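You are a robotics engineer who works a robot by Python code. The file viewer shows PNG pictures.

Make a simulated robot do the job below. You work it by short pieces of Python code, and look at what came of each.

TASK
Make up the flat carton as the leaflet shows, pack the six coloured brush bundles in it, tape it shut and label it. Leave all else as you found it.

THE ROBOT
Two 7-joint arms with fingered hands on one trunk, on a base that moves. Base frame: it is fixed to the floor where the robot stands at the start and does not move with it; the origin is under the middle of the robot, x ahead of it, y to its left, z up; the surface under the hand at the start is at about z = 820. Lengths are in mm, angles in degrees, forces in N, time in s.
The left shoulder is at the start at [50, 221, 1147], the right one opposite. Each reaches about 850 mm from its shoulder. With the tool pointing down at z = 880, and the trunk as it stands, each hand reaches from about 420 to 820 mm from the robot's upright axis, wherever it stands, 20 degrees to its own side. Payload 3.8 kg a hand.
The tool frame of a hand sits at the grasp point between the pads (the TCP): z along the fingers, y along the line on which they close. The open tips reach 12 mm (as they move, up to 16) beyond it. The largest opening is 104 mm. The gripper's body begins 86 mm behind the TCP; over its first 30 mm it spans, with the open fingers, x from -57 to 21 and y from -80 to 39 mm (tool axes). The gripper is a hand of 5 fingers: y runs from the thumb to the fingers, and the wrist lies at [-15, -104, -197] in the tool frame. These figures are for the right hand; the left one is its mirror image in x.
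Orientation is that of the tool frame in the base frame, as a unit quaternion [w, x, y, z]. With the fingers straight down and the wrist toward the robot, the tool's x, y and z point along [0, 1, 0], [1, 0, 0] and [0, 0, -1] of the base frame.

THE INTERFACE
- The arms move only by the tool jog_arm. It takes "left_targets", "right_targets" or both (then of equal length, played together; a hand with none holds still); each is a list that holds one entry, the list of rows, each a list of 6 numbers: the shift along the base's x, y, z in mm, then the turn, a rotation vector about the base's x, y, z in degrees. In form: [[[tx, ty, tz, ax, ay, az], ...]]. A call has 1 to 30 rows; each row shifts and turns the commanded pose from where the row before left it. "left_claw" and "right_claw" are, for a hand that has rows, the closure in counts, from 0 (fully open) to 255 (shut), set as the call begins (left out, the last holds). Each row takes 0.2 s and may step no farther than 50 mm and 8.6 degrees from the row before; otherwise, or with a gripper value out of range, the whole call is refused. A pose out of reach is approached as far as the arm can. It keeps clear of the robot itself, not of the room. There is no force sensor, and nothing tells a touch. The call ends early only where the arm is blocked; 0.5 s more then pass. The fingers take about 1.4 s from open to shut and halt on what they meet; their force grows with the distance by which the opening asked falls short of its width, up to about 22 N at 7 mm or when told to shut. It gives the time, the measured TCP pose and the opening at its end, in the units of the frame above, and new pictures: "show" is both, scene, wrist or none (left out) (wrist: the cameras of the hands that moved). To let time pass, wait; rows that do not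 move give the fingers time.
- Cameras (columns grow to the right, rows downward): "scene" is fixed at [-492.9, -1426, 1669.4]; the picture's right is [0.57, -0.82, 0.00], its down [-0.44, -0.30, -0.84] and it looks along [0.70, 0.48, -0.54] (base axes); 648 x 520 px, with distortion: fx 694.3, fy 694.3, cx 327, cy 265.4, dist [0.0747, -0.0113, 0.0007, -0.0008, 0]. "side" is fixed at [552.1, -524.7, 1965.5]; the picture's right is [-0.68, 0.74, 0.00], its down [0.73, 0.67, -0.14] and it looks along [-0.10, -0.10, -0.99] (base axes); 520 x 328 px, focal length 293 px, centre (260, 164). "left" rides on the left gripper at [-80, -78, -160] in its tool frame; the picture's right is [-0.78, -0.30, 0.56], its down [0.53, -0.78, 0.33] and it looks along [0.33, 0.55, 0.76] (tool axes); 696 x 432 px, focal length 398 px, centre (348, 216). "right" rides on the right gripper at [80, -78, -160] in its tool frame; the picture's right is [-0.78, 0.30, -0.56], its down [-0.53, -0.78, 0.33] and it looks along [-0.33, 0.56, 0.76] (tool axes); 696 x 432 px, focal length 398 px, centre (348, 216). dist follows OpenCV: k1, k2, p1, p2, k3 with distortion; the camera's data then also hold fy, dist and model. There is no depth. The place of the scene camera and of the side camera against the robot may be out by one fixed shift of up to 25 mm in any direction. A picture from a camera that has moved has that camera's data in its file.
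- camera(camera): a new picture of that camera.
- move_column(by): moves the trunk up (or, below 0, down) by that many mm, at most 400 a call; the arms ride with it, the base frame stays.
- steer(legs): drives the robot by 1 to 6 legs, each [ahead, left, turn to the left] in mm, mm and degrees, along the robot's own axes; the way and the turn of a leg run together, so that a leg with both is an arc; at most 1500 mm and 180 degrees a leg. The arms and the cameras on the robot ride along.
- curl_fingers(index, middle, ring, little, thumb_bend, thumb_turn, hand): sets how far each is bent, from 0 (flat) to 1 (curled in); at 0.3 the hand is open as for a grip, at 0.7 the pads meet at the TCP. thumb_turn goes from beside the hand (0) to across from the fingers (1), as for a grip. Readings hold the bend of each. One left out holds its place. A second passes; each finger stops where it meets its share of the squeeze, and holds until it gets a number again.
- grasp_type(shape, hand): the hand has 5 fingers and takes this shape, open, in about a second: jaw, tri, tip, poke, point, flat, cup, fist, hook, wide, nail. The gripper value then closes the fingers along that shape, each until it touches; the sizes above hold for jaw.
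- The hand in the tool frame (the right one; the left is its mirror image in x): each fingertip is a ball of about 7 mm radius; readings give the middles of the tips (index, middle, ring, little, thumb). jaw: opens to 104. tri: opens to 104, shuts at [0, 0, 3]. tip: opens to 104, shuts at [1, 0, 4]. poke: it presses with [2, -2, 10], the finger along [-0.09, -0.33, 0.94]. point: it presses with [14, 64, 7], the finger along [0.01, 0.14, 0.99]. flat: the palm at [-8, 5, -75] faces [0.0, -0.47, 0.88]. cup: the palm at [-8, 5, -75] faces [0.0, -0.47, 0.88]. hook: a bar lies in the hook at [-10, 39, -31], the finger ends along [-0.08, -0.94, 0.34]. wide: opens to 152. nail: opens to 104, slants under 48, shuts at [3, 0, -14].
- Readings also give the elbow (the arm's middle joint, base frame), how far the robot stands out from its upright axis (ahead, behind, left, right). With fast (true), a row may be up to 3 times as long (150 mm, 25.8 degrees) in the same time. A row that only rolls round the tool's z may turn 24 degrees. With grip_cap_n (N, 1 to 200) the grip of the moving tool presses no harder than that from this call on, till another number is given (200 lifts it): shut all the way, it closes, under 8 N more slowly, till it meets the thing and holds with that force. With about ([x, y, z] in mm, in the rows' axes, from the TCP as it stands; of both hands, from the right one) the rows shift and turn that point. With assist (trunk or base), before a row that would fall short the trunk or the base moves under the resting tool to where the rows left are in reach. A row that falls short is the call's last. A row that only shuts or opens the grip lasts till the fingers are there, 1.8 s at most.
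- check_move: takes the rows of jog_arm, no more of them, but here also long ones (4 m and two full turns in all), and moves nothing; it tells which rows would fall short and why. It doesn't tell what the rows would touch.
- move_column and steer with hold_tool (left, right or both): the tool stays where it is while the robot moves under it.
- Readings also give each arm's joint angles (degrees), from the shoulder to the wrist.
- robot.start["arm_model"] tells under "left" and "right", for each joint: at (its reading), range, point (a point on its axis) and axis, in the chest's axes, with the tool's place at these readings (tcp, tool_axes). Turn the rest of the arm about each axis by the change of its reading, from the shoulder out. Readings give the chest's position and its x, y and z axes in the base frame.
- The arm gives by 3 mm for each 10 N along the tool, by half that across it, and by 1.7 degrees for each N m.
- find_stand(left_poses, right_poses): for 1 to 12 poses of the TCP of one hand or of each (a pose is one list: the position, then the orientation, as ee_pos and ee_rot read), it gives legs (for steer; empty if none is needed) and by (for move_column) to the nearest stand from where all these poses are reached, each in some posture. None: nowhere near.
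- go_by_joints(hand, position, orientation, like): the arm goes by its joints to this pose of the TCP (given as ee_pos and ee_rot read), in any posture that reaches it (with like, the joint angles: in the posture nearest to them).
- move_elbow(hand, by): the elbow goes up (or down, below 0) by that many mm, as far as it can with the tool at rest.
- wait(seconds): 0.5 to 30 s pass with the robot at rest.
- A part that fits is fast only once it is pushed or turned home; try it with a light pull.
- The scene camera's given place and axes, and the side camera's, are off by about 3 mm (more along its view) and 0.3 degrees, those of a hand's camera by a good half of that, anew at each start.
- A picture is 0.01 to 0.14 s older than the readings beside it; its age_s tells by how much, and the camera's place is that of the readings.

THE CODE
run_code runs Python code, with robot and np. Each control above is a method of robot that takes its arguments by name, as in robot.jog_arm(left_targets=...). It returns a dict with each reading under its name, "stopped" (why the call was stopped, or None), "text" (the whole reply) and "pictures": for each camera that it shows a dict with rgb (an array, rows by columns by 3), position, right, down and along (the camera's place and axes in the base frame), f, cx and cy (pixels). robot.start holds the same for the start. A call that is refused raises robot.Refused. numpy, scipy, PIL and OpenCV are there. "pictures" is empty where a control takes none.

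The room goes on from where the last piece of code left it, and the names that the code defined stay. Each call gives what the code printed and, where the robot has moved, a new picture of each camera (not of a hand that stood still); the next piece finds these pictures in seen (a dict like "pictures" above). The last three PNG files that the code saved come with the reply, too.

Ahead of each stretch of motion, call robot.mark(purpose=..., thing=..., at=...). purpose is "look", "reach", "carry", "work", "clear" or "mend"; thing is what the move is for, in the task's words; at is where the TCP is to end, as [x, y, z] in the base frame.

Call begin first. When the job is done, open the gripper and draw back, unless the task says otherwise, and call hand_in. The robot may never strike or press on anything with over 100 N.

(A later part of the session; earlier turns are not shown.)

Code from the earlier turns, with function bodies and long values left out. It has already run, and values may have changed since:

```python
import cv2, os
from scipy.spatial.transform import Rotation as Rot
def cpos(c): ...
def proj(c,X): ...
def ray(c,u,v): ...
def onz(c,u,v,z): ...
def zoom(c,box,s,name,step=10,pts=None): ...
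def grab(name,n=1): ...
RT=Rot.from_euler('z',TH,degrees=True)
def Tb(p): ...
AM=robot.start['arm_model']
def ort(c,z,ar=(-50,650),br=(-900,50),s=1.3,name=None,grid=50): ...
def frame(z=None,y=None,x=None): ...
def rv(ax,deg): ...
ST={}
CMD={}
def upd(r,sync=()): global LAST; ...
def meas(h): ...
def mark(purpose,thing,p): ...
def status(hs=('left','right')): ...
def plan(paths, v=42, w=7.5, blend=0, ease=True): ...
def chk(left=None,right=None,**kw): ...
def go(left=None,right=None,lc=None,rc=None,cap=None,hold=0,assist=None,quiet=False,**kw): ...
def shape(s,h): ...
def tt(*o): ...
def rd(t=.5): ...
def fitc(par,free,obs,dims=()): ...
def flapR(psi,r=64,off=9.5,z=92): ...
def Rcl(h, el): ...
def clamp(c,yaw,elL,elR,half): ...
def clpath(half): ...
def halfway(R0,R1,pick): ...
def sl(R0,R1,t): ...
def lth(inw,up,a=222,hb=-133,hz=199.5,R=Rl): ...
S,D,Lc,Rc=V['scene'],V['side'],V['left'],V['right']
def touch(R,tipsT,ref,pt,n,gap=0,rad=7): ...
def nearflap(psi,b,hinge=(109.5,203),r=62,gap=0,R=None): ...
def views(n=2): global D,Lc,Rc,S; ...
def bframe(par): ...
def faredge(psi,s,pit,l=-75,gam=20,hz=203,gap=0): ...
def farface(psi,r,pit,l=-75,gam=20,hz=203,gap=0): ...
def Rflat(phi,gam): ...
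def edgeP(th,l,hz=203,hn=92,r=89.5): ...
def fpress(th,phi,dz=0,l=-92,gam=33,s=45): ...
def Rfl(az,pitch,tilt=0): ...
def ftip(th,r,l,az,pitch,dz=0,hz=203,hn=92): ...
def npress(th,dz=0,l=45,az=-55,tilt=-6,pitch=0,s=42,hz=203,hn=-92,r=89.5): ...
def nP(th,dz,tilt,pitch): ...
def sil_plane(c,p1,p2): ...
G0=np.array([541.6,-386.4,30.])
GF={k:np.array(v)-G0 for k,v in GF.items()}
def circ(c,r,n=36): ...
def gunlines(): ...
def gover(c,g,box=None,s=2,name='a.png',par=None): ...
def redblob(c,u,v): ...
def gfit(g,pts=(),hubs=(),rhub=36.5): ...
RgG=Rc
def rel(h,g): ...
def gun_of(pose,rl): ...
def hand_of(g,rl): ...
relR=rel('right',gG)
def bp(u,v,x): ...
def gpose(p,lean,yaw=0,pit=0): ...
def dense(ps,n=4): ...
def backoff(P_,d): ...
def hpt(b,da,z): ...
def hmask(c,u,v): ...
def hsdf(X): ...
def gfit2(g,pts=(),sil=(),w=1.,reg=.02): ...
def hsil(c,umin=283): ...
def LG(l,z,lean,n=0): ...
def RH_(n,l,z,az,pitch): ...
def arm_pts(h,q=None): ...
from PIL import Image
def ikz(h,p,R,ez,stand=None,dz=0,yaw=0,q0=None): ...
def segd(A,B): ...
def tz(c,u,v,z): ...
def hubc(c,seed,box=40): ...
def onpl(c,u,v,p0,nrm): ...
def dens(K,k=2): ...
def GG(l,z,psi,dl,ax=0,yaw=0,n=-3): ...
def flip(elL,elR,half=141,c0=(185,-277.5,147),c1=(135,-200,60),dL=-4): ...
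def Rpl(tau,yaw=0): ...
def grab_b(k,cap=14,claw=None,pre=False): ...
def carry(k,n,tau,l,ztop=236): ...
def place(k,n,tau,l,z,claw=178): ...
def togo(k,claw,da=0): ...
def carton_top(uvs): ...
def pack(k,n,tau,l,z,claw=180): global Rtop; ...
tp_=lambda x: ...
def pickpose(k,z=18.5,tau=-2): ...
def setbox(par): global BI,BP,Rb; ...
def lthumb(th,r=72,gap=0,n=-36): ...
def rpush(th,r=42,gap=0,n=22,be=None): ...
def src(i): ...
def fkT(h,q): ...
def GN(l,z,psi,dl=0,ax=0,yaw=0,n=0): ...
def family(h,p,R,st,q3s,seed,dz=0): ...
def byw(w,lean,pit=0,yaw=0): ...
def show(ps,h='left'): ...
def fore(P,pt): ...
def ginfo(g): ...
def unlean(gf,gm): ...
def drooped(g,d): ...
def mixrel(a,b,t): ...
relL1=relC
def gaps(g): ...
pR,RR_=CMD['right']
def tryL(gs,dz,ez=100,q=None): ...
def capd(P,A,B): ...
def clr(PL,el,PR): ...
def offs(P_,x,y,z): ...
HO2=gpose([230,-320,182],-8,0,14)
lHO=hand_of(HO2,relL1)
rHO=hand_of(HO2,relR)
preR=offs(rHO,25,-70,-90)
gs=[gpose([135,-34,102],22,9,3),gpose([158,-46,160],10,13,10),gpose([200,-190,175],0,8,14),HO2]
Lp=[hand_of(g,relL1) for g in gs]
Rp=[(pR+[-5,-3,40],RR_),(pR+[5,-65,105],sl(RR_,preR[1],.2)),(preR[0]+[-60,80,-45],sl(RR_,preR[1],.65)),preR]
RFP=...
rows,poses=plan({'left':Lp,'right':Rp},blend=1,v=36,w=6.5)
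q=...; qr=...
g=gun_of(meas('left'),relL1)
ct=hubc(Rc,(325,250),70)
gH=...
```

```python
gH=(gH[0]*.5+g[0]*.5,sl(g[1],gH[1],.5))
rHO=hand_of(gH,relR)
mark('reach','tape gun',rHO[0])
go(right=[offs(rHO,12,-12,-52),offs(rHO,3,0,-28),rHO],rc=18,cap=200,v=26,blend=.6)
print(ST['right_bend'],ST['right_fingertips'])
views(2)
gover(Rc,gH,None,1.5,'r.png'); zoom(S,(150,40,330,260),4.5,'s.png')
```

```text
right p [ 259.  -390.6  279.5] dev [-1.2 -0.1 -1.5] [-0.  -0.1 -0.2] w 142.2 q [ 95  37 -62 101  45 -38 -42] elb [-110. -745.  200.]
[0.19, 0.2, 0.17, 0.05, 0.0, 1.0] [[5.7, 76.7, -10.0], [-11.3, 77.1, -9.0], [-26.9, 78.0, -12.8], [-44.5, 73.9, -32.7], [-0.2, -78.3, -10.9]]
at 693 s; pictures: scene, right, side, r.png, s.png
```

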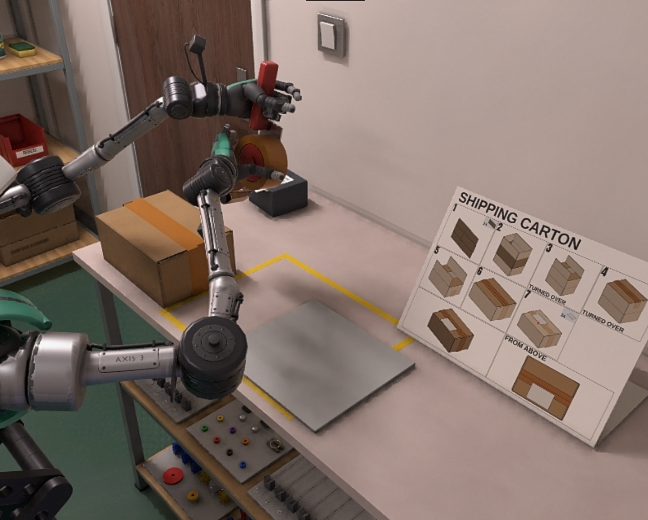

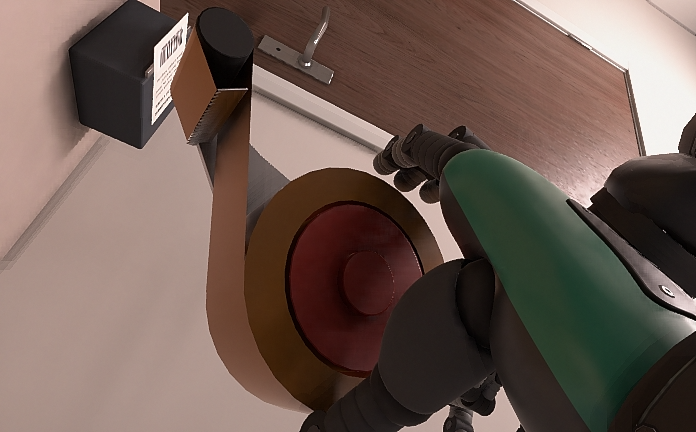

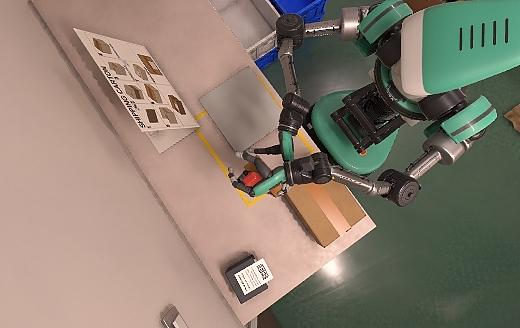

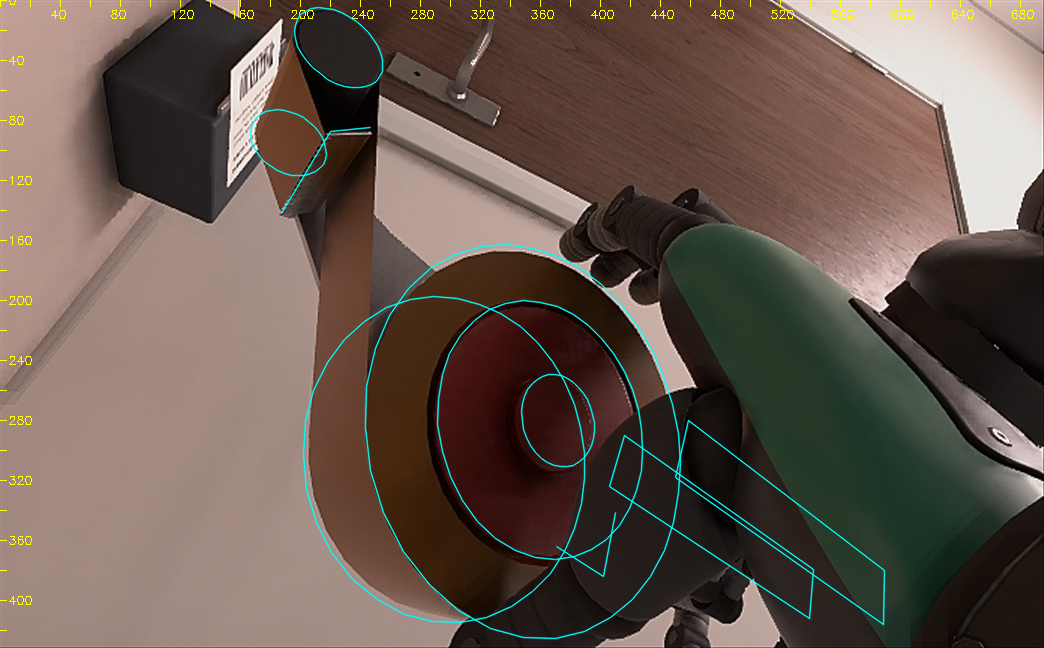

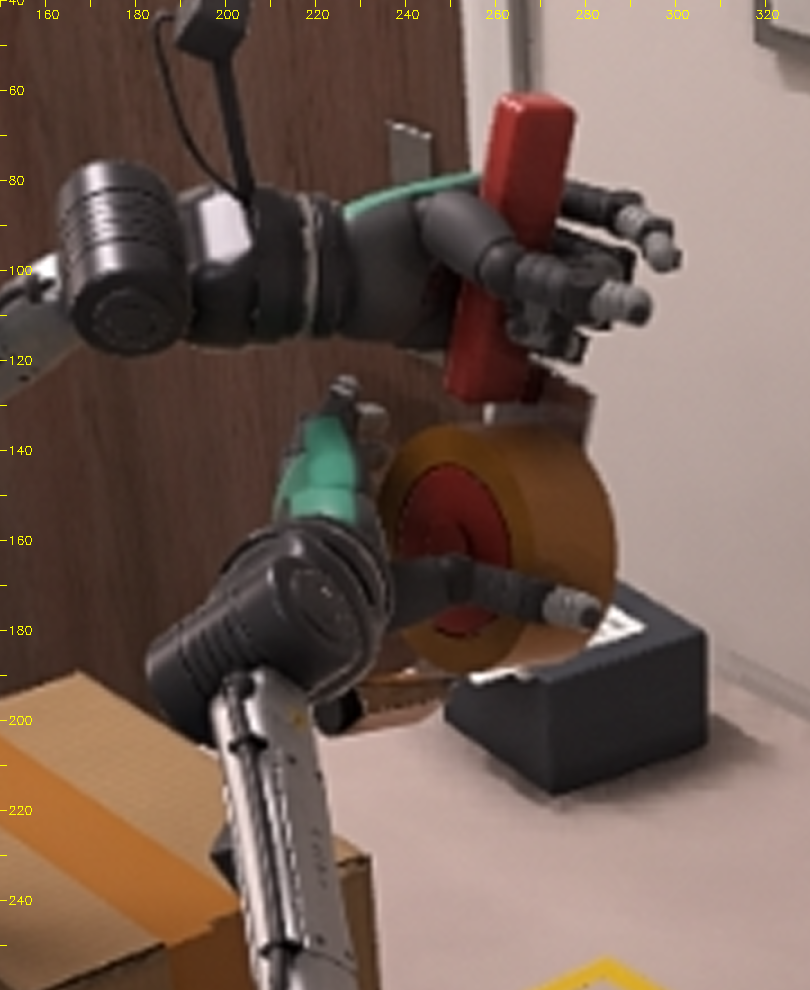

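```python
rHO2=offs(rHO,-2.5,-3,1.5)
go(right=[rHO2],rc=255,cap=200,hold=9)
print(ST['right_bend'],ST['right_fingertips']); print(ST['left_bend'])
views(3); status()
zoom(Rc,(0,0,696,432),1.5,'r.png',step=20); zoom(S,(150,40,330,260),4.5,'s.png')
```

```text
right p [ 261.6 -393.8  282.9] dev [-0.4 -0.1 -0. ] [ 0.1 -0.3 -0.3] w 112.5 q [ 95  37 -62 100  45 -37 -42] elb [-110. -744.  200.]
[0.29, 0.3, 0.31, 0.32, 0.38, 0.97] [[6.2, 64.6, -1.6], [-12.0, 59.8, 4.3], [-27.0, 59.4, -0.4], [-42.9, 55.3, -18.6], [0.7, -55.4, 1.1]]
[0.73, 0.99, 0.98, 0.94, 0.53, 1.0]
left p [ 323.8 -437.   396.7] dev [4.7 1.  0.2] [-0.4 -0.1 -0.1] w 29.0 q [102  10 -49  66  38 -47 112] elb [ -59. -122.  232.]
right p [ 261.6 -393.8  282.9] dev [-0.4 -0.1 -0. ] [ 0.1 -0.3 -0.3] w 112.5 q [ 95  37 -62 100  45 -37 -42] elb [-110. -744.  200.]
at 695 s; pictures: scene, right, side, r.png, s.png
```

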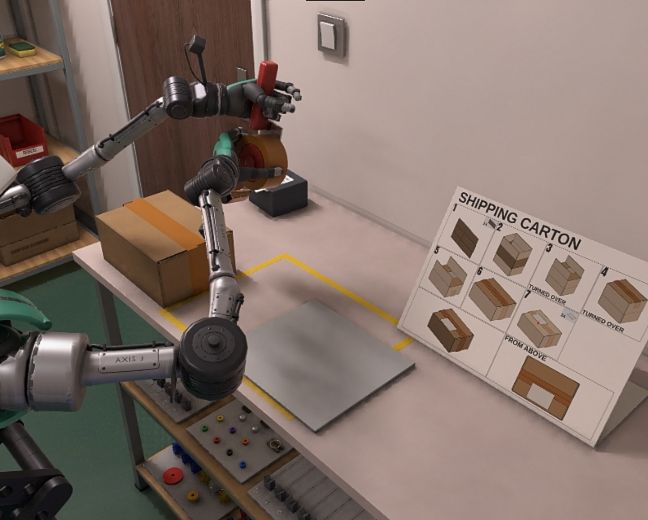

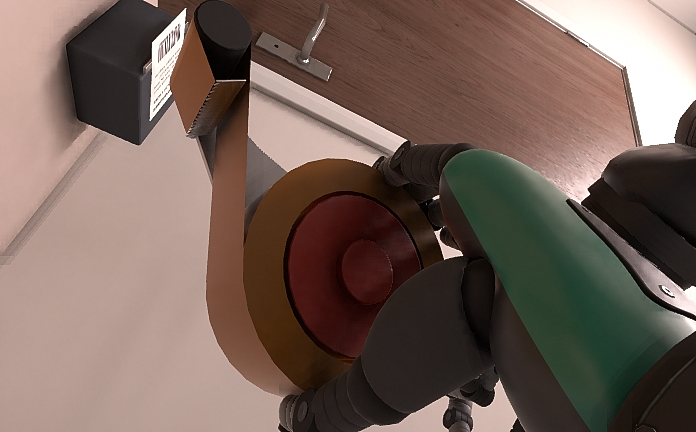

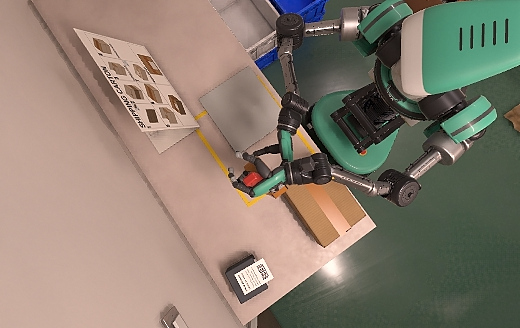

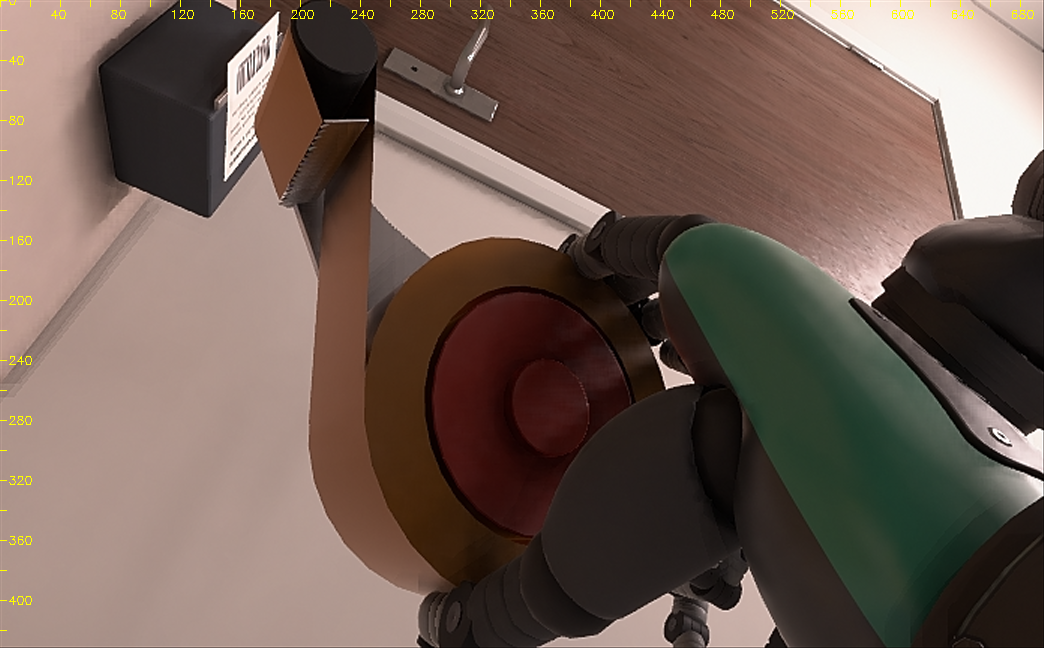

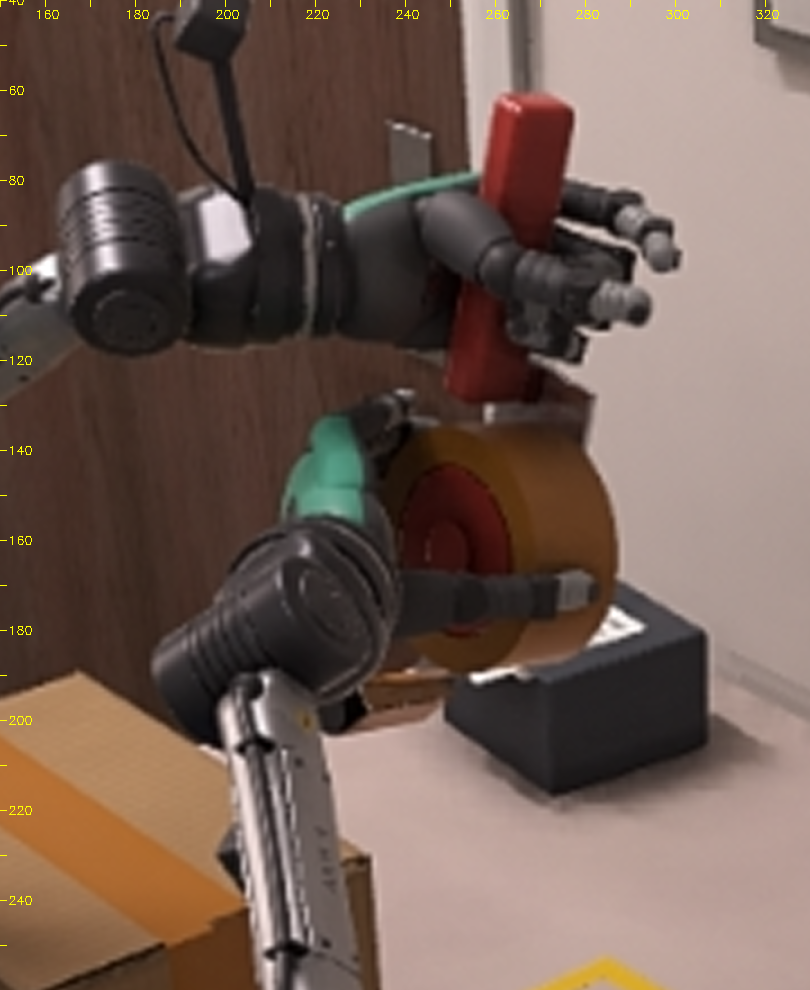

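```python
rd(.5); print(ST['right_bend'],ST['right_fingertips'],ST['right_gripper_width'])
P_=np.array(ST['right_fingertips']); 
gq=gfit(gH,[('knob',Rc,367.5,272),('roller',Rc,223,24),('btop',Rc,216,80.5),('bbot',Rc,186,137)]); rq=rel('right',gq)
print('tips in gun frame',rq[1].inv().apply(P_-rq[0]).round(), np.linalg.norm((rq[1].inv().apply(P_-rq[0])-GF['knob'])[:,:2],axis=1).round(1))
```

```text
[0.28, 0.29, 0.31, 0.32, 0.37, 0.97] [[6.3, 65.9, -2.2], [-11.3, 61.5, 3.4], [-27.0, 59.4, -0.4], [-42.9, 55.3, -18.6], [1.9, -55.8, 2.2]] 101.6
rms 0.26
tips in gun frame [[   9. -103.   -2.]
 [   6. -121.   -7.]
 [   5. -137.   -3.]
 [   2. -153.   15.]
 [-112. -115.   -3.]] [65.5 63.7 68.2 74.5 56.5]
at 696 s; pictures: scene, right, side
```

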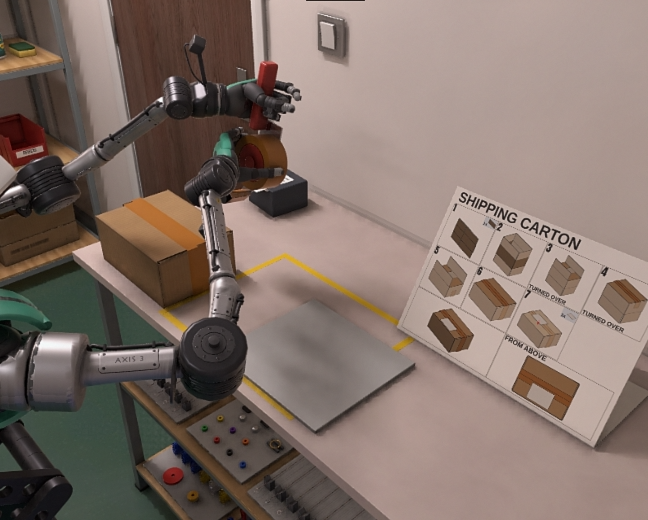

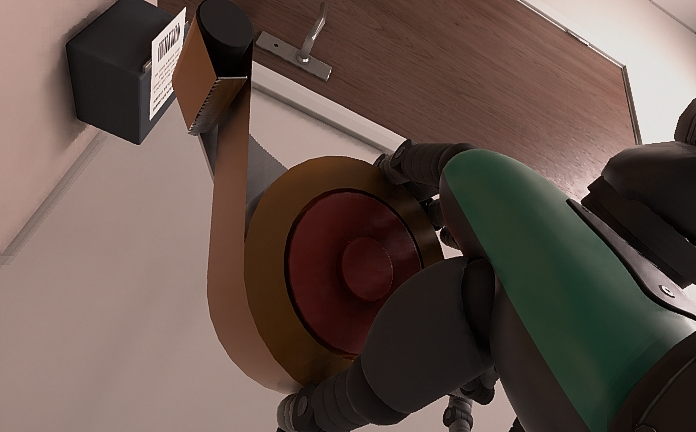

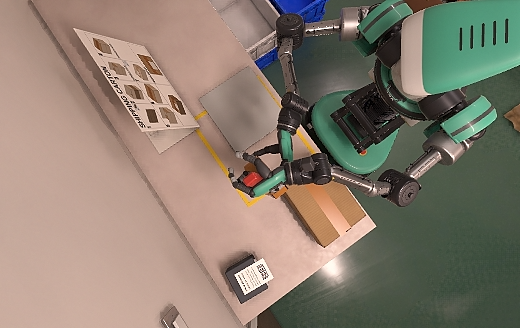

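```python
rd(1); print(ST['right_bend'],ST['right_fingertips'],ST['right_gripper_width']); status()
Rc=grab('right',2); RgJ=Rc
im=np.hstack([zoom(RgG,(230,110,500,432),2,None,step=20),zoom(Rc,(230,110,500,432),2,None,step=20)]); Image.fromarray(im).save('a.png')
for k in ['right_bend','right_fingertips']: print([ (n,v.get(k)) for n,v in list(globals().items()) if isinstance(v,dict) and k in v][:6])
```

```text
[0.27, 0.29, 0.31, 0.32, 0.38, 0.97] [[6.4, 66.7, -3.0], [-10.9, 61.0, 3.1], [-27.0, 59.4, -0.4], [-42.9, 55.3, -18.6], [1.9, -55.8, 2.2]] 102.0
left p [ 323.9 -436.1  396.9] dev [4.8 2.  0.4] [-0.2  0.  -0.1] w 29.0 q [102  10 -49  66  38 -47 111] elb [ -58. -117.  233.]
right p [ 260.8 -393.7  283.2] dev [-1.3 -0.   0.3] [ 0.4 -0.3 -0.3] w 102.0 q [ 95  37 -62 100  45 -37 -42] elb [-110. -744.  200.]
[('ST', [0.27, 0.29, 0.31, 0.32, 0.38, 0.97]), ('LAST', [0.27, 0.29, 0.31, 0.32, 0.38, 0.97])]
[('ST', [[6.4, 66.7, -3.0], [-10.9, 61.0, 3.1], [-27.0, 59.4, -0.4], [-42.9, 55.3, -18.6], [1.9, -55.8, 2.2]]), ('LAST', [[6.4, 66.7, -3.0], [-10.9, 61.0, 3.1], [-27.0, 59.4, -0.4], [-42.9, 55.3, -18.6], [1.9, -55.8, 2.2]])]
at 697 s; pictures: scene, side, a.png
```

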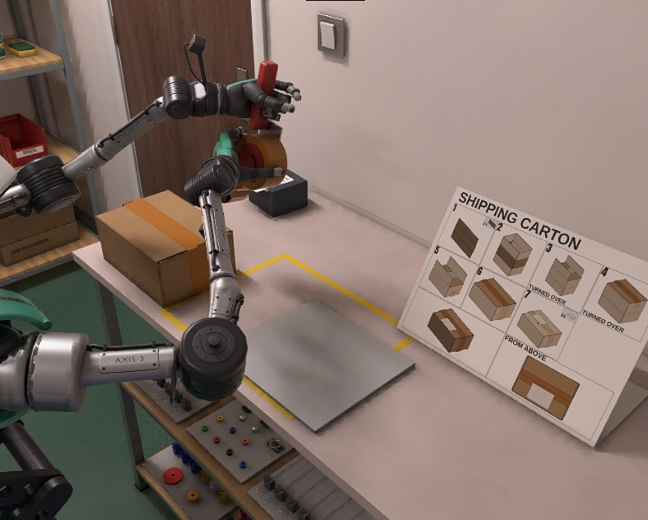

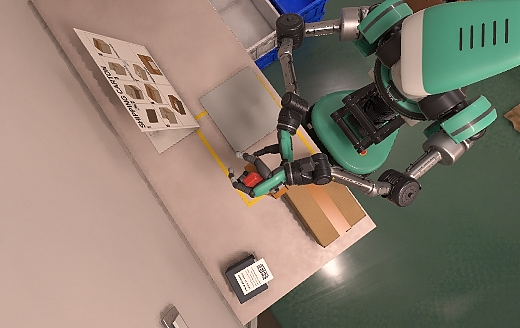

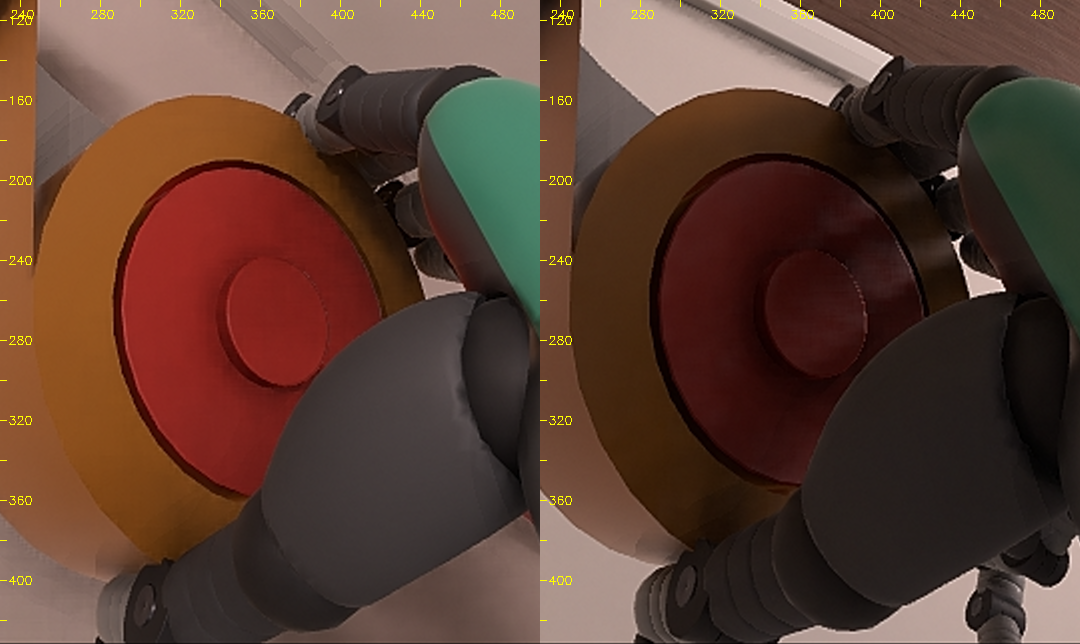

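```python
views(4)
zoom(Rc,(50,0,220,160),6,'a.png',step=10); zoom(S,(235,155,315,225),12,'b.png',step=5); zoom(D,(215,245,285,310),14,'c.png',step=5)
```

```text
at 697 s; pictures: a.png, b.png, c.png
```

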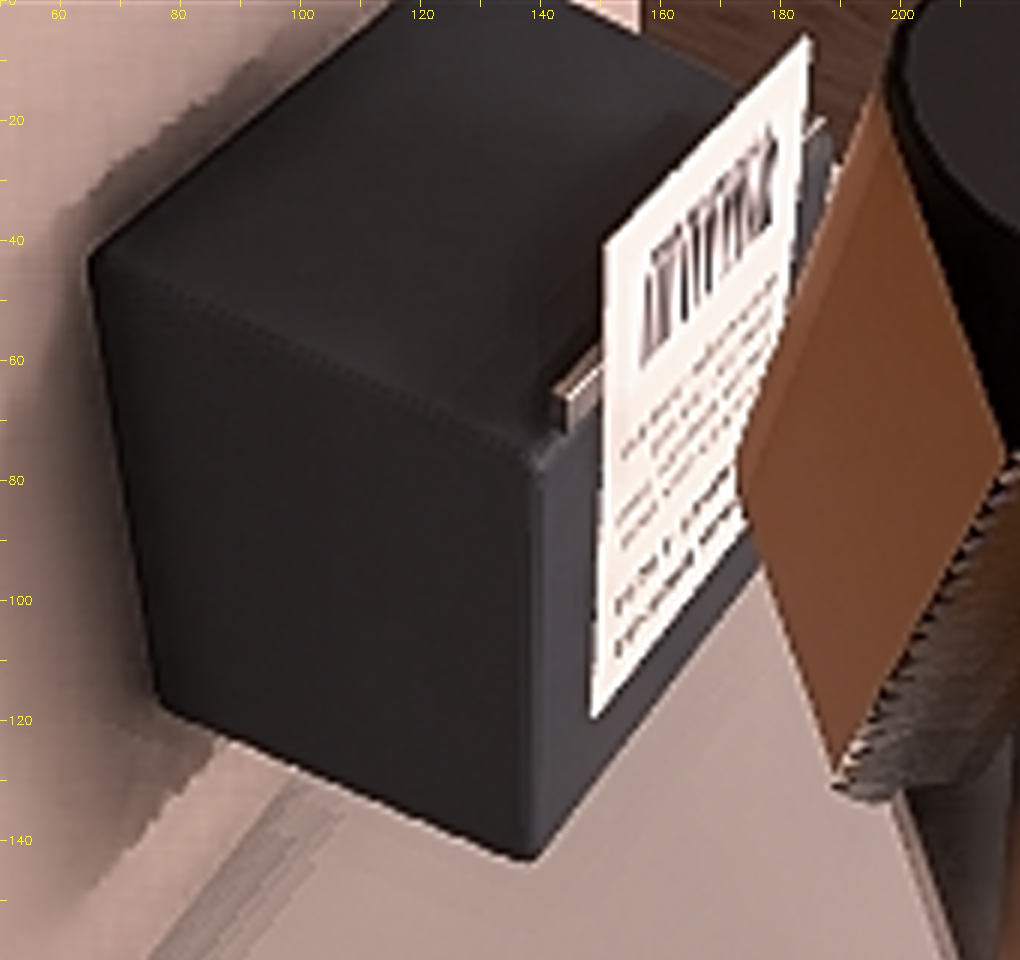

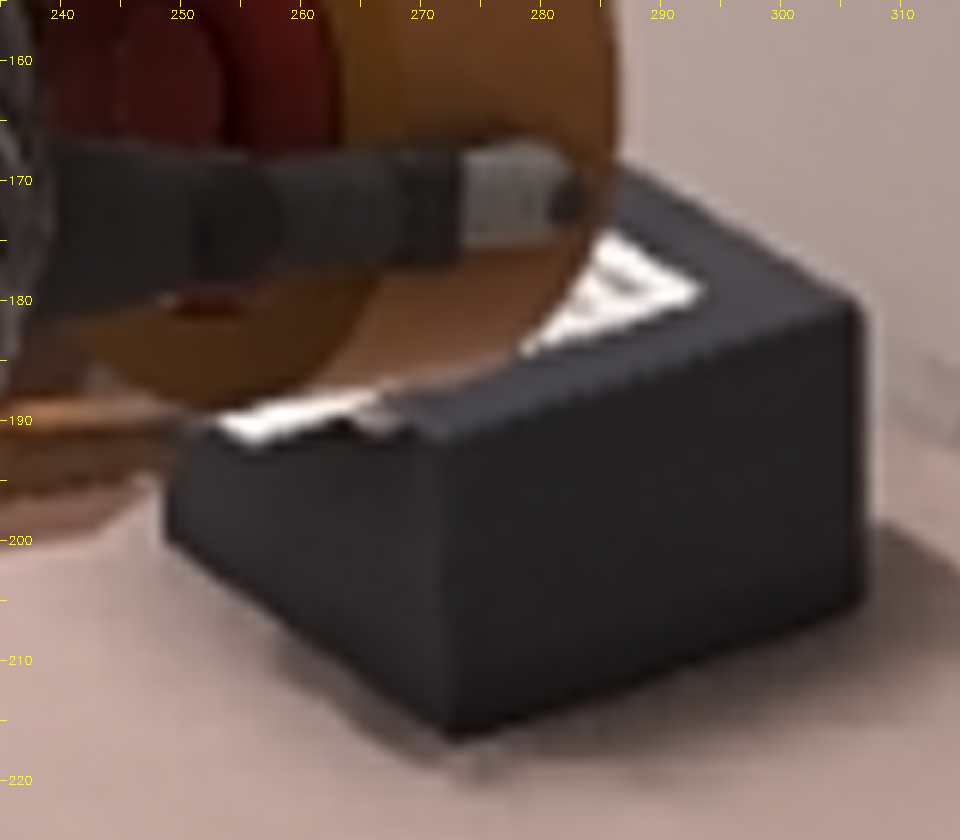

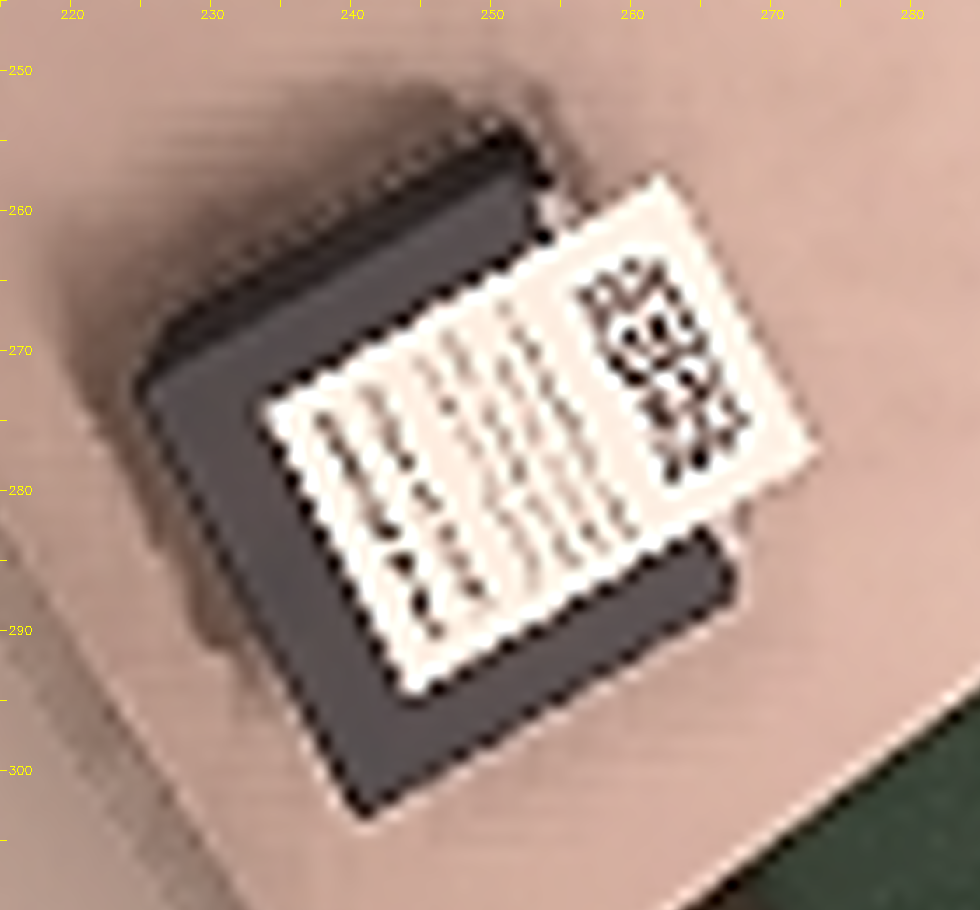

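```python
A_nr=tt((Rc,150.6,40.3),(D,262.3,257.4),(S,256,192))
A_nl=tt((Rc,184.6,5.2),(D,273.6,277.4))
A_fr=tt((Rc,148.6,119.7),(D,233.6,274.1),(S,293.5,179.2))
A_fl=tz(D,244.4,294.8,A_fr[2]); print(A_fl)
print('printer'); Pnr=tt((Rc,139.5,76),(S,271.5,191.3),(D,252.3,257)); Pfr=tt((Rc,138.5,143.5),(S,307,180.5),(D,224.5,272.5)); Pb=tt((Rc,64.5,43),(S,273,217))
print('lip'); tt((Rc,144,66.5),(S,266.5,190),(D,255,258.8)); tt((Rc,186.5,19.5),(D,268,284))
print(tz(D,267.7,287.8,Pnr[2]),tz(D,241,303.7,Pnr[2]))
```

```text
[ 415.2 -162.7   73.6] [0.4, 0.6, 0.4]
[422.7 -85.9  73.4] [0.8, 0.8]
[ 529.1 -174.    75.4] [0.9, 1.2, 1.5]
[538.  -96.7  75.4]
printer
[ 444.7 -185.2   73.4] [0.7, 1.2, 1.1]
[ 553.3 -196.8   72.7] [0.5, 0.2, 0.5]
[ 445.7 -186.9    1.5] [0.6, 0.6]
lip
[ 439.7 -174.4   73.9] [1.8, 1.6, 0.4]
[450.2 -77.7  72.6] [1.0, 1.0]
[458.9 -68.8  73.4] [564.6 -79.   73.4]
at 697 s; pictures: none, as the robot has not moved
```

```python
cands=[]
ctr=onz(S,545,385,820+70)
print(Tb(ctr))
for n,v in list(globals().items()):
    if isinstance(v,dict) and 'rgb' in v and 'along' in v:
        try:
            d=(ctr-cpos(v))@v['along']; uv=proj(v,ctr)
            if d>50 and 0<uv[0]<v['rgb'].shape[1] and 0<uv[1]<v['rgb'].shape[0] and d<900: cands.append((round(d),n,uv.round()))
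        except Exception as e: pass
print(sorted(cands,key=lambda x:x[0]))
S8=grab('scene',8)
zoom(S8,(410,280,600,440),5.5,'a.png',step=0)
```

```text
[  332.1 -1032.7    70. ]
[(484, 'R1', array([584., 250.])), (830, 'cc', array([687., 412.]))]
at 697 s; pictures: a.png
```

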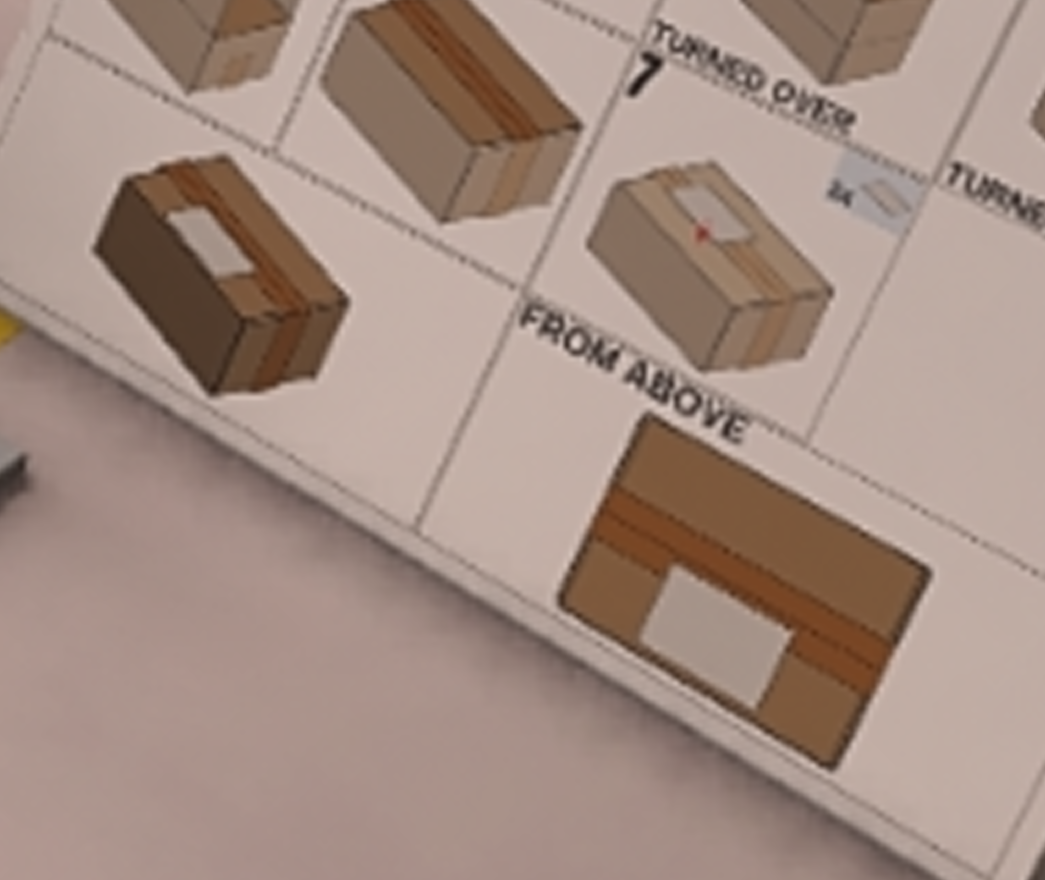

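```python
lyaw=-5.9; LU=rv('z',lyaw).apply([1,0,0]); LE=np.array([419,-124.3,74.3])
RP=frame(z=LU,y=[0,0,-1]); PINCH=(LE+LU*8,RP)
def place(n,th=24,az=-90):
    R=rv('z',az)*rv('b',th)*frame(z=[1,0,0],y=[0,0,-1]); far=np.array([128+n,-207-57.,118]); return (far-R.apply([0,0,106]),R)
LAY=hand_of((G0,Rot.identity()),relR)
print(LAY[0],place(-46)[0],place(-46)[1].as_matrix().round(2))
rng=np.random.default_rng(0)
def allik(h,P_,stand,yaw,dz=0,ez=200,N=25):
    lo,hi=np.array(AM[h]['range']).T; out=[]
    for i in range(N):
        q0=np.r_[80,10,-30,80,rng.uniform(-160,160),rng.choice([-50,50]),rng.uniform(-170,170)]
        q,e,pts=ikz(h,P_[0],P_[1],ez,stand=stand,yaw=yaw,dz=dz,q0=q0)
        if e<2 and not any(np.abs(q-o[0]).max()<12 for o in out): out.append((q,pts))
    for q,pts in out: print('   ',q.round(),'elb',pts[3].round(),'wr',pts[5].round())
for st_,yw in[((-315,-340),10),((-320,-300),12)]:
    print(st_,yw)
    print(' LAY'); q,e,pts=ikz('right',LAY[0],LAY[1],220,stand=st_,yaw=yw,q0=[87,60,-60,60,51,-49,15]); print('   ',q.round(),round(e),pts[3].round())
    print(' pinch'); allik('left',PINCH,st_,yw,ez=220)
    print(' near'); allik('left',place(-46),st_,yw,ez=250)
    print(' far'); allik('left',place(46),st_,yw,ez=250)
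```

```text
[ 486.8 -497.1   29.1] [  82.  -167.2  161.1] [[-1.  -0.   0. ]
 [-0.   0.4 -0.9]
 [ 0.  -0.9 -0.4]]
(-315, -340) 10
 LAY
    [103.  35. -85.  53.  68. -60.  29.] 0 [  84. -641.  220.]
 pinch
    [ 104.   33.  -97.   83.   49.  -43. -125.] elb [-38.  69. 220.] wr [ 229. -120.  179.]
    [ 104.   33.  -97.   83. -131.   43.   55.] elb [-38.  69. 220.] wr [ 229. -120.  179.]
    [ 54. -22.   6.  83.  -8. -70. 162.] elb [ -61. -179.   35.] wr [ 229. -120.  179.]
 near
    [112.  67. -78. 120. 122. -84. 135.] elb [-181.  169.  250.] wr [ 67. -29. 337.]
    [112.  67. -78. 120. -58.  84. -45.] elb [-181.  169.  250.] wr [ 67. -29. 337.]
 far
    [110.  52. -78.  98. -62.  87. -51.] elb [-112.  137.  250.] wr [159. -29. 337.]
    [110.  52. -78.  98. 118. -87. 129.] elb [-112.  136.  250.] wr [159. -29. 337.]
    [-65. 127.  95.  98. 121. -84. 128.] elb [-116.  137.  264.] wr [159. -29. 337.]
(-320, -300) 12
 LAY
    [103.  42. -85.  55.  70. -59.  25.] 0 [  76. -621.  220.]
 pinch
    [ 55. -22.  -3.  78.  -8. -68. 170.] elb [ -69. -134.   39.] wr [ 229. -120.  179.]
    [ 104.   24.  -97.   78. -132.   45.   58.] elb [-30.  79. 220.] wr [ 229. -120.  179.]
    [ 104.   24.  -97.   78.   48.  -45. -122.] elb [-30.  79. 220.] wr [ 229. -120.  179.]
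 near
    [110.  57. -76. 118. 119. -82. 141.] elb [-157.  196.  250.] wr [ 67. -29. 337.]
    [110.  58. -76. 118. -61.  82. -39.] elb [-157.  196.  250.] wr [ 67. -29. 337.]
 far
    [109.  44. -77.  96. 116. -85. 133.] elb [-98. 158. 250.] wr [159. -29. 337.]
    [109.  44. -78.  96. -64.  85. -47.] elb [-98. 158. 250.] wr [159. -29. 337.]
at 697 s; pictures: none, as the robot has not moved
```

```python
def pinch(yaw,side=0,dep=8):
    R=frame(z=rv('z',yaw).apply([1,0,0]),y=[0,0,-1]); return (LE+LU*dep+rv('z',lyaw).apply([0,side,0]),R)
def foreclr(pts):
    P=np.linspace(pts[3],pts[5],30); d=np.maximum(np.abs(P-[128,-207,0])-[93,131,117],0); return round(np.linalg.norm(d,axis=1).min())
for st_,yw in[((-315,-340),10),((-320,-400),12)]:
  for dz in(87,170):
    for yaw in(-6,-30,-45):
      P_=pinch(yaw,15)
      o=[]
      for ez in(50,190,240):
        q,e,pts=ikz('left',P_[0],P_[1],ez,stand=st_,yaw=yw,dz=dz,q0=[70,0,-20,80,20,-50,150]); o.append('%s e%d elb%s c%d'%(q.round().astype(int),e,pts[3].round().astype(int),foreclr(pts)))
      print(st_,dz,yaw); print('    '+'\n    '.join(o))
```

```text
(-315, -340) 87 -6
    [ 48  -7  -6  78   5 -59 171] e0 elb[ -85 -115   87] c5
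    [ 49 -22  11  78  -5 -59 155] e0 elb[ -80 -181  103] c14
    [ 49 -22  11  78  -5 -59 155] e0 elb[ -80 -181  103] c14
(-315, -340) 87 -30
    [ 54  -1  -1  69  33 -66 139] e0 elb[-67 -76 106] c20
    [ 74  32 -60  69  75 -39 164] e0 elb[-67  62 190] c85
    [ 88  36 -85  69  90 -28 166] e0 elb[-57  78 240] c86
(-315, -340) 87 -45
    [ 63   2   2  54  45 -73 120] e0 elb[-40 -55 141] c49
    [ 74  26 -51  54  92 -51 129] e0 elb[-50  39 190] c117
    [ 88  31 -83  54 121 -40 124] e0 elb[-43  60 240] c123
(-315, -340) 170 -6
    [ 45  -5  -8  68   7 -46 171] e0 elb[ -98 -107  160] c51
    [ 46 -22  16  68  -3 -46 150] e0 elb[ -90 -180  177] c61
    [ 46 -22  16  68  -3 -46 150] e0 elb[ -90 -180  177] c61
(-315, -340) 170 -30
    [ 52  -1  -1  58  38 -56 130] e0 elb[-75 -77 181] c65
    [ 54  11 -21  58  52 -48 140] e0 elb[-79 -29 190] c81
    [ 67  26 -58  58  78 -32 151] e0 elb[-68  34 240] c85
(-315, -340) 170 -45
    [ 63   2   2  39  49 -63 108] e0 elb[-39 -55 225] c103
    [ 64   2   2  39  49 -63 108] e0 elb[-39 -55 225] c103
    [ 67  15 -34  39  83 -52 114] e0 elb[-44  -9 240] c115
(-320, -400) 87 -6
    [ 52  -3  -4  72  12 -58 165] e0 elb[ -86 -143   99] c12
    [ 55 -22  21  72  -3 -59 145] e0 elb[ -71 -224  120] c24
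    [ 55 -22  21  72  -3 -59 145] e0 elb[ -71 -223  120] c24
(-320, -400) 87 -30
    [ 60   2   2  59  38 -66 131] e0 elb[ -64 -109  129] c27
    [ 74  29 -54  59  83 -43 148] e0 elb[-78   1 190] c82
    [ 88  34 -83  59 106 -31 146] e0 elb[-70  19 240] c85
(-320, -400) 87 -45
    [ 73   5   3  36  49 -72 110] e0 elb[-34 -85 184] c67
    [ 74  13 -19  36  70 -66 114] e0 elb[-42 -59 190] c79
    [ 88  25 -78  36 127 -50 111] e0 elb[-43 -17 240] c114
(-320, -400) 170 -6
    [ 49  -3  -4  62  15 -45 162] e0 elb[ -96 -145  173] c58
    [ 52 -19  22  62   2 -47 141] e0 elb[ -81 -211  190] c62
    [ 54 -22  28  62   0 -47 137] e0 elb[ -76 -222  197] c62
(-320, -400) 170 -30
    [ 59   2   2  46  43 -56 121] e0 elb[ -67 -109  209] c75
    [ 59   2   2  46  43 -56 121] e0 elb[ -67 -109  209] c75
    [ 67  21 -46  46  83 -40 132] e0 elb[-73 -37 240] c83
(-320, -400) 170 -45
    [ 79   6  -5  12  63 -59  95] e7 elb[-23 -82 293] c111
    [ 79   7 -16  11  74 -57  95] e7 elb[-23 -81 294] c112
    [ 79   8 -22  11  80 -57  95] e7 elb[-23 -82 295] c112
at 697 s; pictures: none, as the robot has not moved
```

```python
im=ort(D,0,ar=(-250,650),br=(-900,50),s=1.1)
def dr(P,col=(0,255,0)):
    P=np.array(P); cv2.polylines(im,[np.c_[(50-P[:,1])*1.1,(650-P[:,0])*1.1].astype(np.int32)],False,col,1,cv2.LINE_AA)
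for q in gunlines(): dr(G0+q)
Image.fromarray(im).save('a.png')
print(tt((S,457.5,186.5),(D,141.5,131)), tt((S,398,327),(D,198,127)), tz(D,158.5,153,0))
print(ST['text'][-900:] if 'text' in ST else LAST['text'][-1500:])
```

```text
[ 486.  -710.9  262.4] [1.3, 1.3]
[ 341.4 -711.7    2.3] [2.4, 2.4]
[ 486.  -710.9  262.4] [ 341.4 -711.7    2.3] [ 529.5 -715.4    0. ]
time_s: 696.5
left_ee_pos: [539.6, -632.6, 1216.9]
left_ee_rot: [0.509, 0.453, 0.601, -0.418]
left_gripper_width: 29.0
left_shape: fingers
left_bend: [0.73, 0.99, 0.98, 0.94, 0.53, 1.0]
left_fingertips: [[-6.0, 3.6, -3.8], [8.9, -7.9, -56.2], [24.0, -12.3, -59.5], [33.7, -13.8, -58.0], [1.1, -39.1, 2.9]]
left_joint angles: [102.2, 9.9, -48.6, 66.1, 38.1, -47.3, 111.1]
left_elbow: [234.0, -239.3, 1052.6]
right_ee_pos: [486.9, -577.7, 1103.2]
right_ee_rot: [0.633, 0.118, 0.764, -0.043]
right_gripper_width: 102.0
right_shape: wide
right_bend: [0.27, 0.29, 0.31, 0.32, 0.38, 0.97]
right_fingertips: [[6.4, 66.7, -3.0], [-10.9, 61.0, 3.1], [-27.0, 59.4, -0.4], [-42.9, 55.3, -18.6], [1.9, -55.8, 2.2]]
right_joint angles: [95.2, 37.4, -61.7, 100.5, 45.0, -37.1, -42.3]
right_elbow: [50.3, -841.5, 1019.6]
trunk travel left (down, up): [-138.0, 318.0]
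robot x, y, heading: [-188.3, -401.1, -12.7]
stands out: [789.0, 389.0, 332.0, 454.0]
chest position: [-144.2, -412.5, 1057.1]
chest axes: [[0.9421, -0.2099, -0.2615], [0.2175, 0.9761, 0.0], [0.2553, -0.0569, 0.9652]]
at 697 s; pictures: a.png
```

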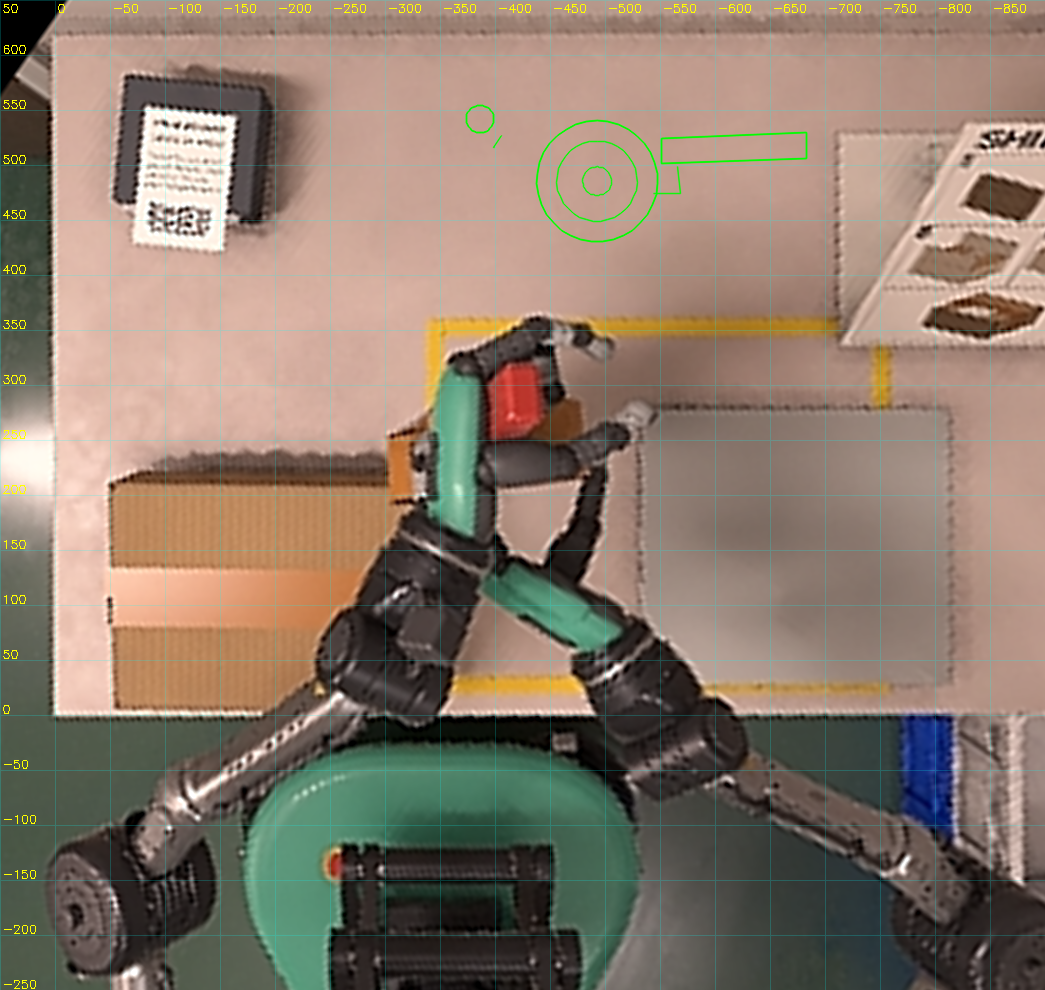

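```python
pR_,RR2=meas('right'); o=RR2.inv().apply(Tb(cpos(Rc))-pR_)
def bp(u,v,x): d=RR2.inv().apply(RT.inv().apply(ray(Rc,u,v))); return (o+d*(x-o[0])/d[0])[1:].round(1)
for nm,pip,dip,tip in[('.39',(388,171),(362,191),(355,213)),('.58',(382,186),(351,220),None),('.14',(413,133),(395,143),(388,158)),('.28',(399,157),(379,166),None)]:
    print(nm,'pip',bp(*pip,15),'dip',bp(*dip,14),'tip',bp(*tip,6) if tip else None)
print('mcp',bp(463,165,6))
LOP=np.array([[x,y,z] for x in(-6,11,28,46) for y,z in[(42,-78),(58,-58),(68,-38),(66,-18),(59,0)]]+[[48,y,z] for y,z in[(20,-88),(0,-100),(-25,-112),(-50,-130),(-75,-160),(-104,-197)]])
RCP=np.array([[x,y,z] for x in(6,-11,-28,-46) for y,z in[(42,-78),(56,-58),(68,-40),(62,-20)]]+[[-48,y,z] for y,z in[(20,-88),(0,-100),(-25,-112),(-50,-130),(-75,-160)]])
PRc=pR_+RR2.apply(RCP); L0=meas('left')
LW=(np.array([225,-190,400.]),sl(L0[1],pinch(-39)[1],.15))
Lp=[offs(L0,-14,0,-35),offs(L0,-28,0,-115),LW]
for P_ in dense([L0]+Lp,4):
    P=P_[0]+P_[1].apply(LOP); d=np.linalg.norm(P[:,None]-PRc[None],axis=2); print(P_[0].round(),round(d.min()))
chk(Lp,None,blend=.8,v=34)
```

```text
.39 pip [ 51.2 -30.8] dip [50.3 -8.4] tip [47.9  7.6]
.58 pip [ 41.8 -30. ] dip [30.9 -8.3] tip None
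.14 pip [ 70.1 -42.8] dip [ 75.3 -26.3] tip [81.9 -8.6]
.28 pip [ 57.  -36.9] dip [ 63.5 -17.5] tip None
mcp [ 37.6 -72.1]
[ 320. -429.  402.] 31
[ 317. -421.  406.] 34
[ 314. -414.  411.] 39
[ 310. -406.  415.] 46
[ 302. -389.  422.] 60
[ 293. -371.  428.] 75
[ 285. -354.  434.] 91
[ 277. -336.  440.] 97
[ 264. -300.  430.] 97
[ 251. -263.  420.] 113
[ 238. -227.  410.] 138
[ 225. -190.  400.] 167
10 rows: every row is in reach
left fingertips at the last pose, as now bent (base frame): [[501.0, -367.0, 1227.0], [471.0, -321.0, 1219.0], [462.0, -319.0, 1206.0], [458.0, -321.0, 1197.0], [461.0, -386.0, 1231.0]]
at 697 s; pictures: scene, side
```

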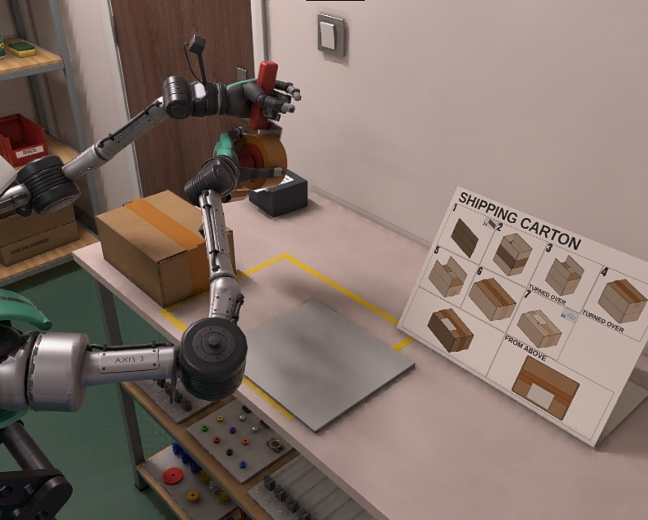

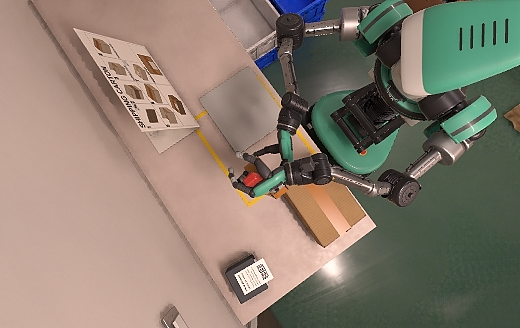

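```python
mark('clear','tape gun handle',LW[0])
shape('jaw','left'); print(ST['right_bend'],ST['right_fingertips'],ST['right_gripper_width']); status()
views(2)
im=np.hstack([zoom(RgJ,(160,0,480,432),1.7,None,step=20),zoom(Rc,(160,0,480,432),1.7,None,step=20)]); Image.fromarray(im).save('a.png'); zoom(S,(150,40,330,260),4.5,'s.png')
```

```text
left jaw [0.7, 0.91, 0.9, 0.88, 0.48, 1.0] [[-6.7, 13.3, -0.5], [10.1, -7.7, -43.0], [23.4, -13.0, -45.1], [34.4, -12.6, -45.1], [1.3, -43.2, 2.8]]
[0.26, 0.29, 0.31, 0.32, 0.38, 0.97] [[7.7, 67.3, -2.8], [-10.6, 61.1, 3.9], [-27.0, 59.4, -0.4], [-42.9, 55.3, -18.6], [1.9, -55.8, 2.2]] 100.7
left p [ 321.4 -434.6  397.8] dev [2.2 3.4 1.3] [-0.4 -0.2 -0.4] w 47.9 q [102  10 -48  66  38 -47 111] elb [ -59. -115.  230.]
right p [ 260.6 -394.7  280.7] dev [-1.5 -1.  -2.2] [ 0.6 -0.4 -0.3] w 100.7 q [ 95  37 -62 100  45 -37 -42] elb [-107. -745.  198.]
at 698 s; pictures: scene, left, side, a.png, s.png
```

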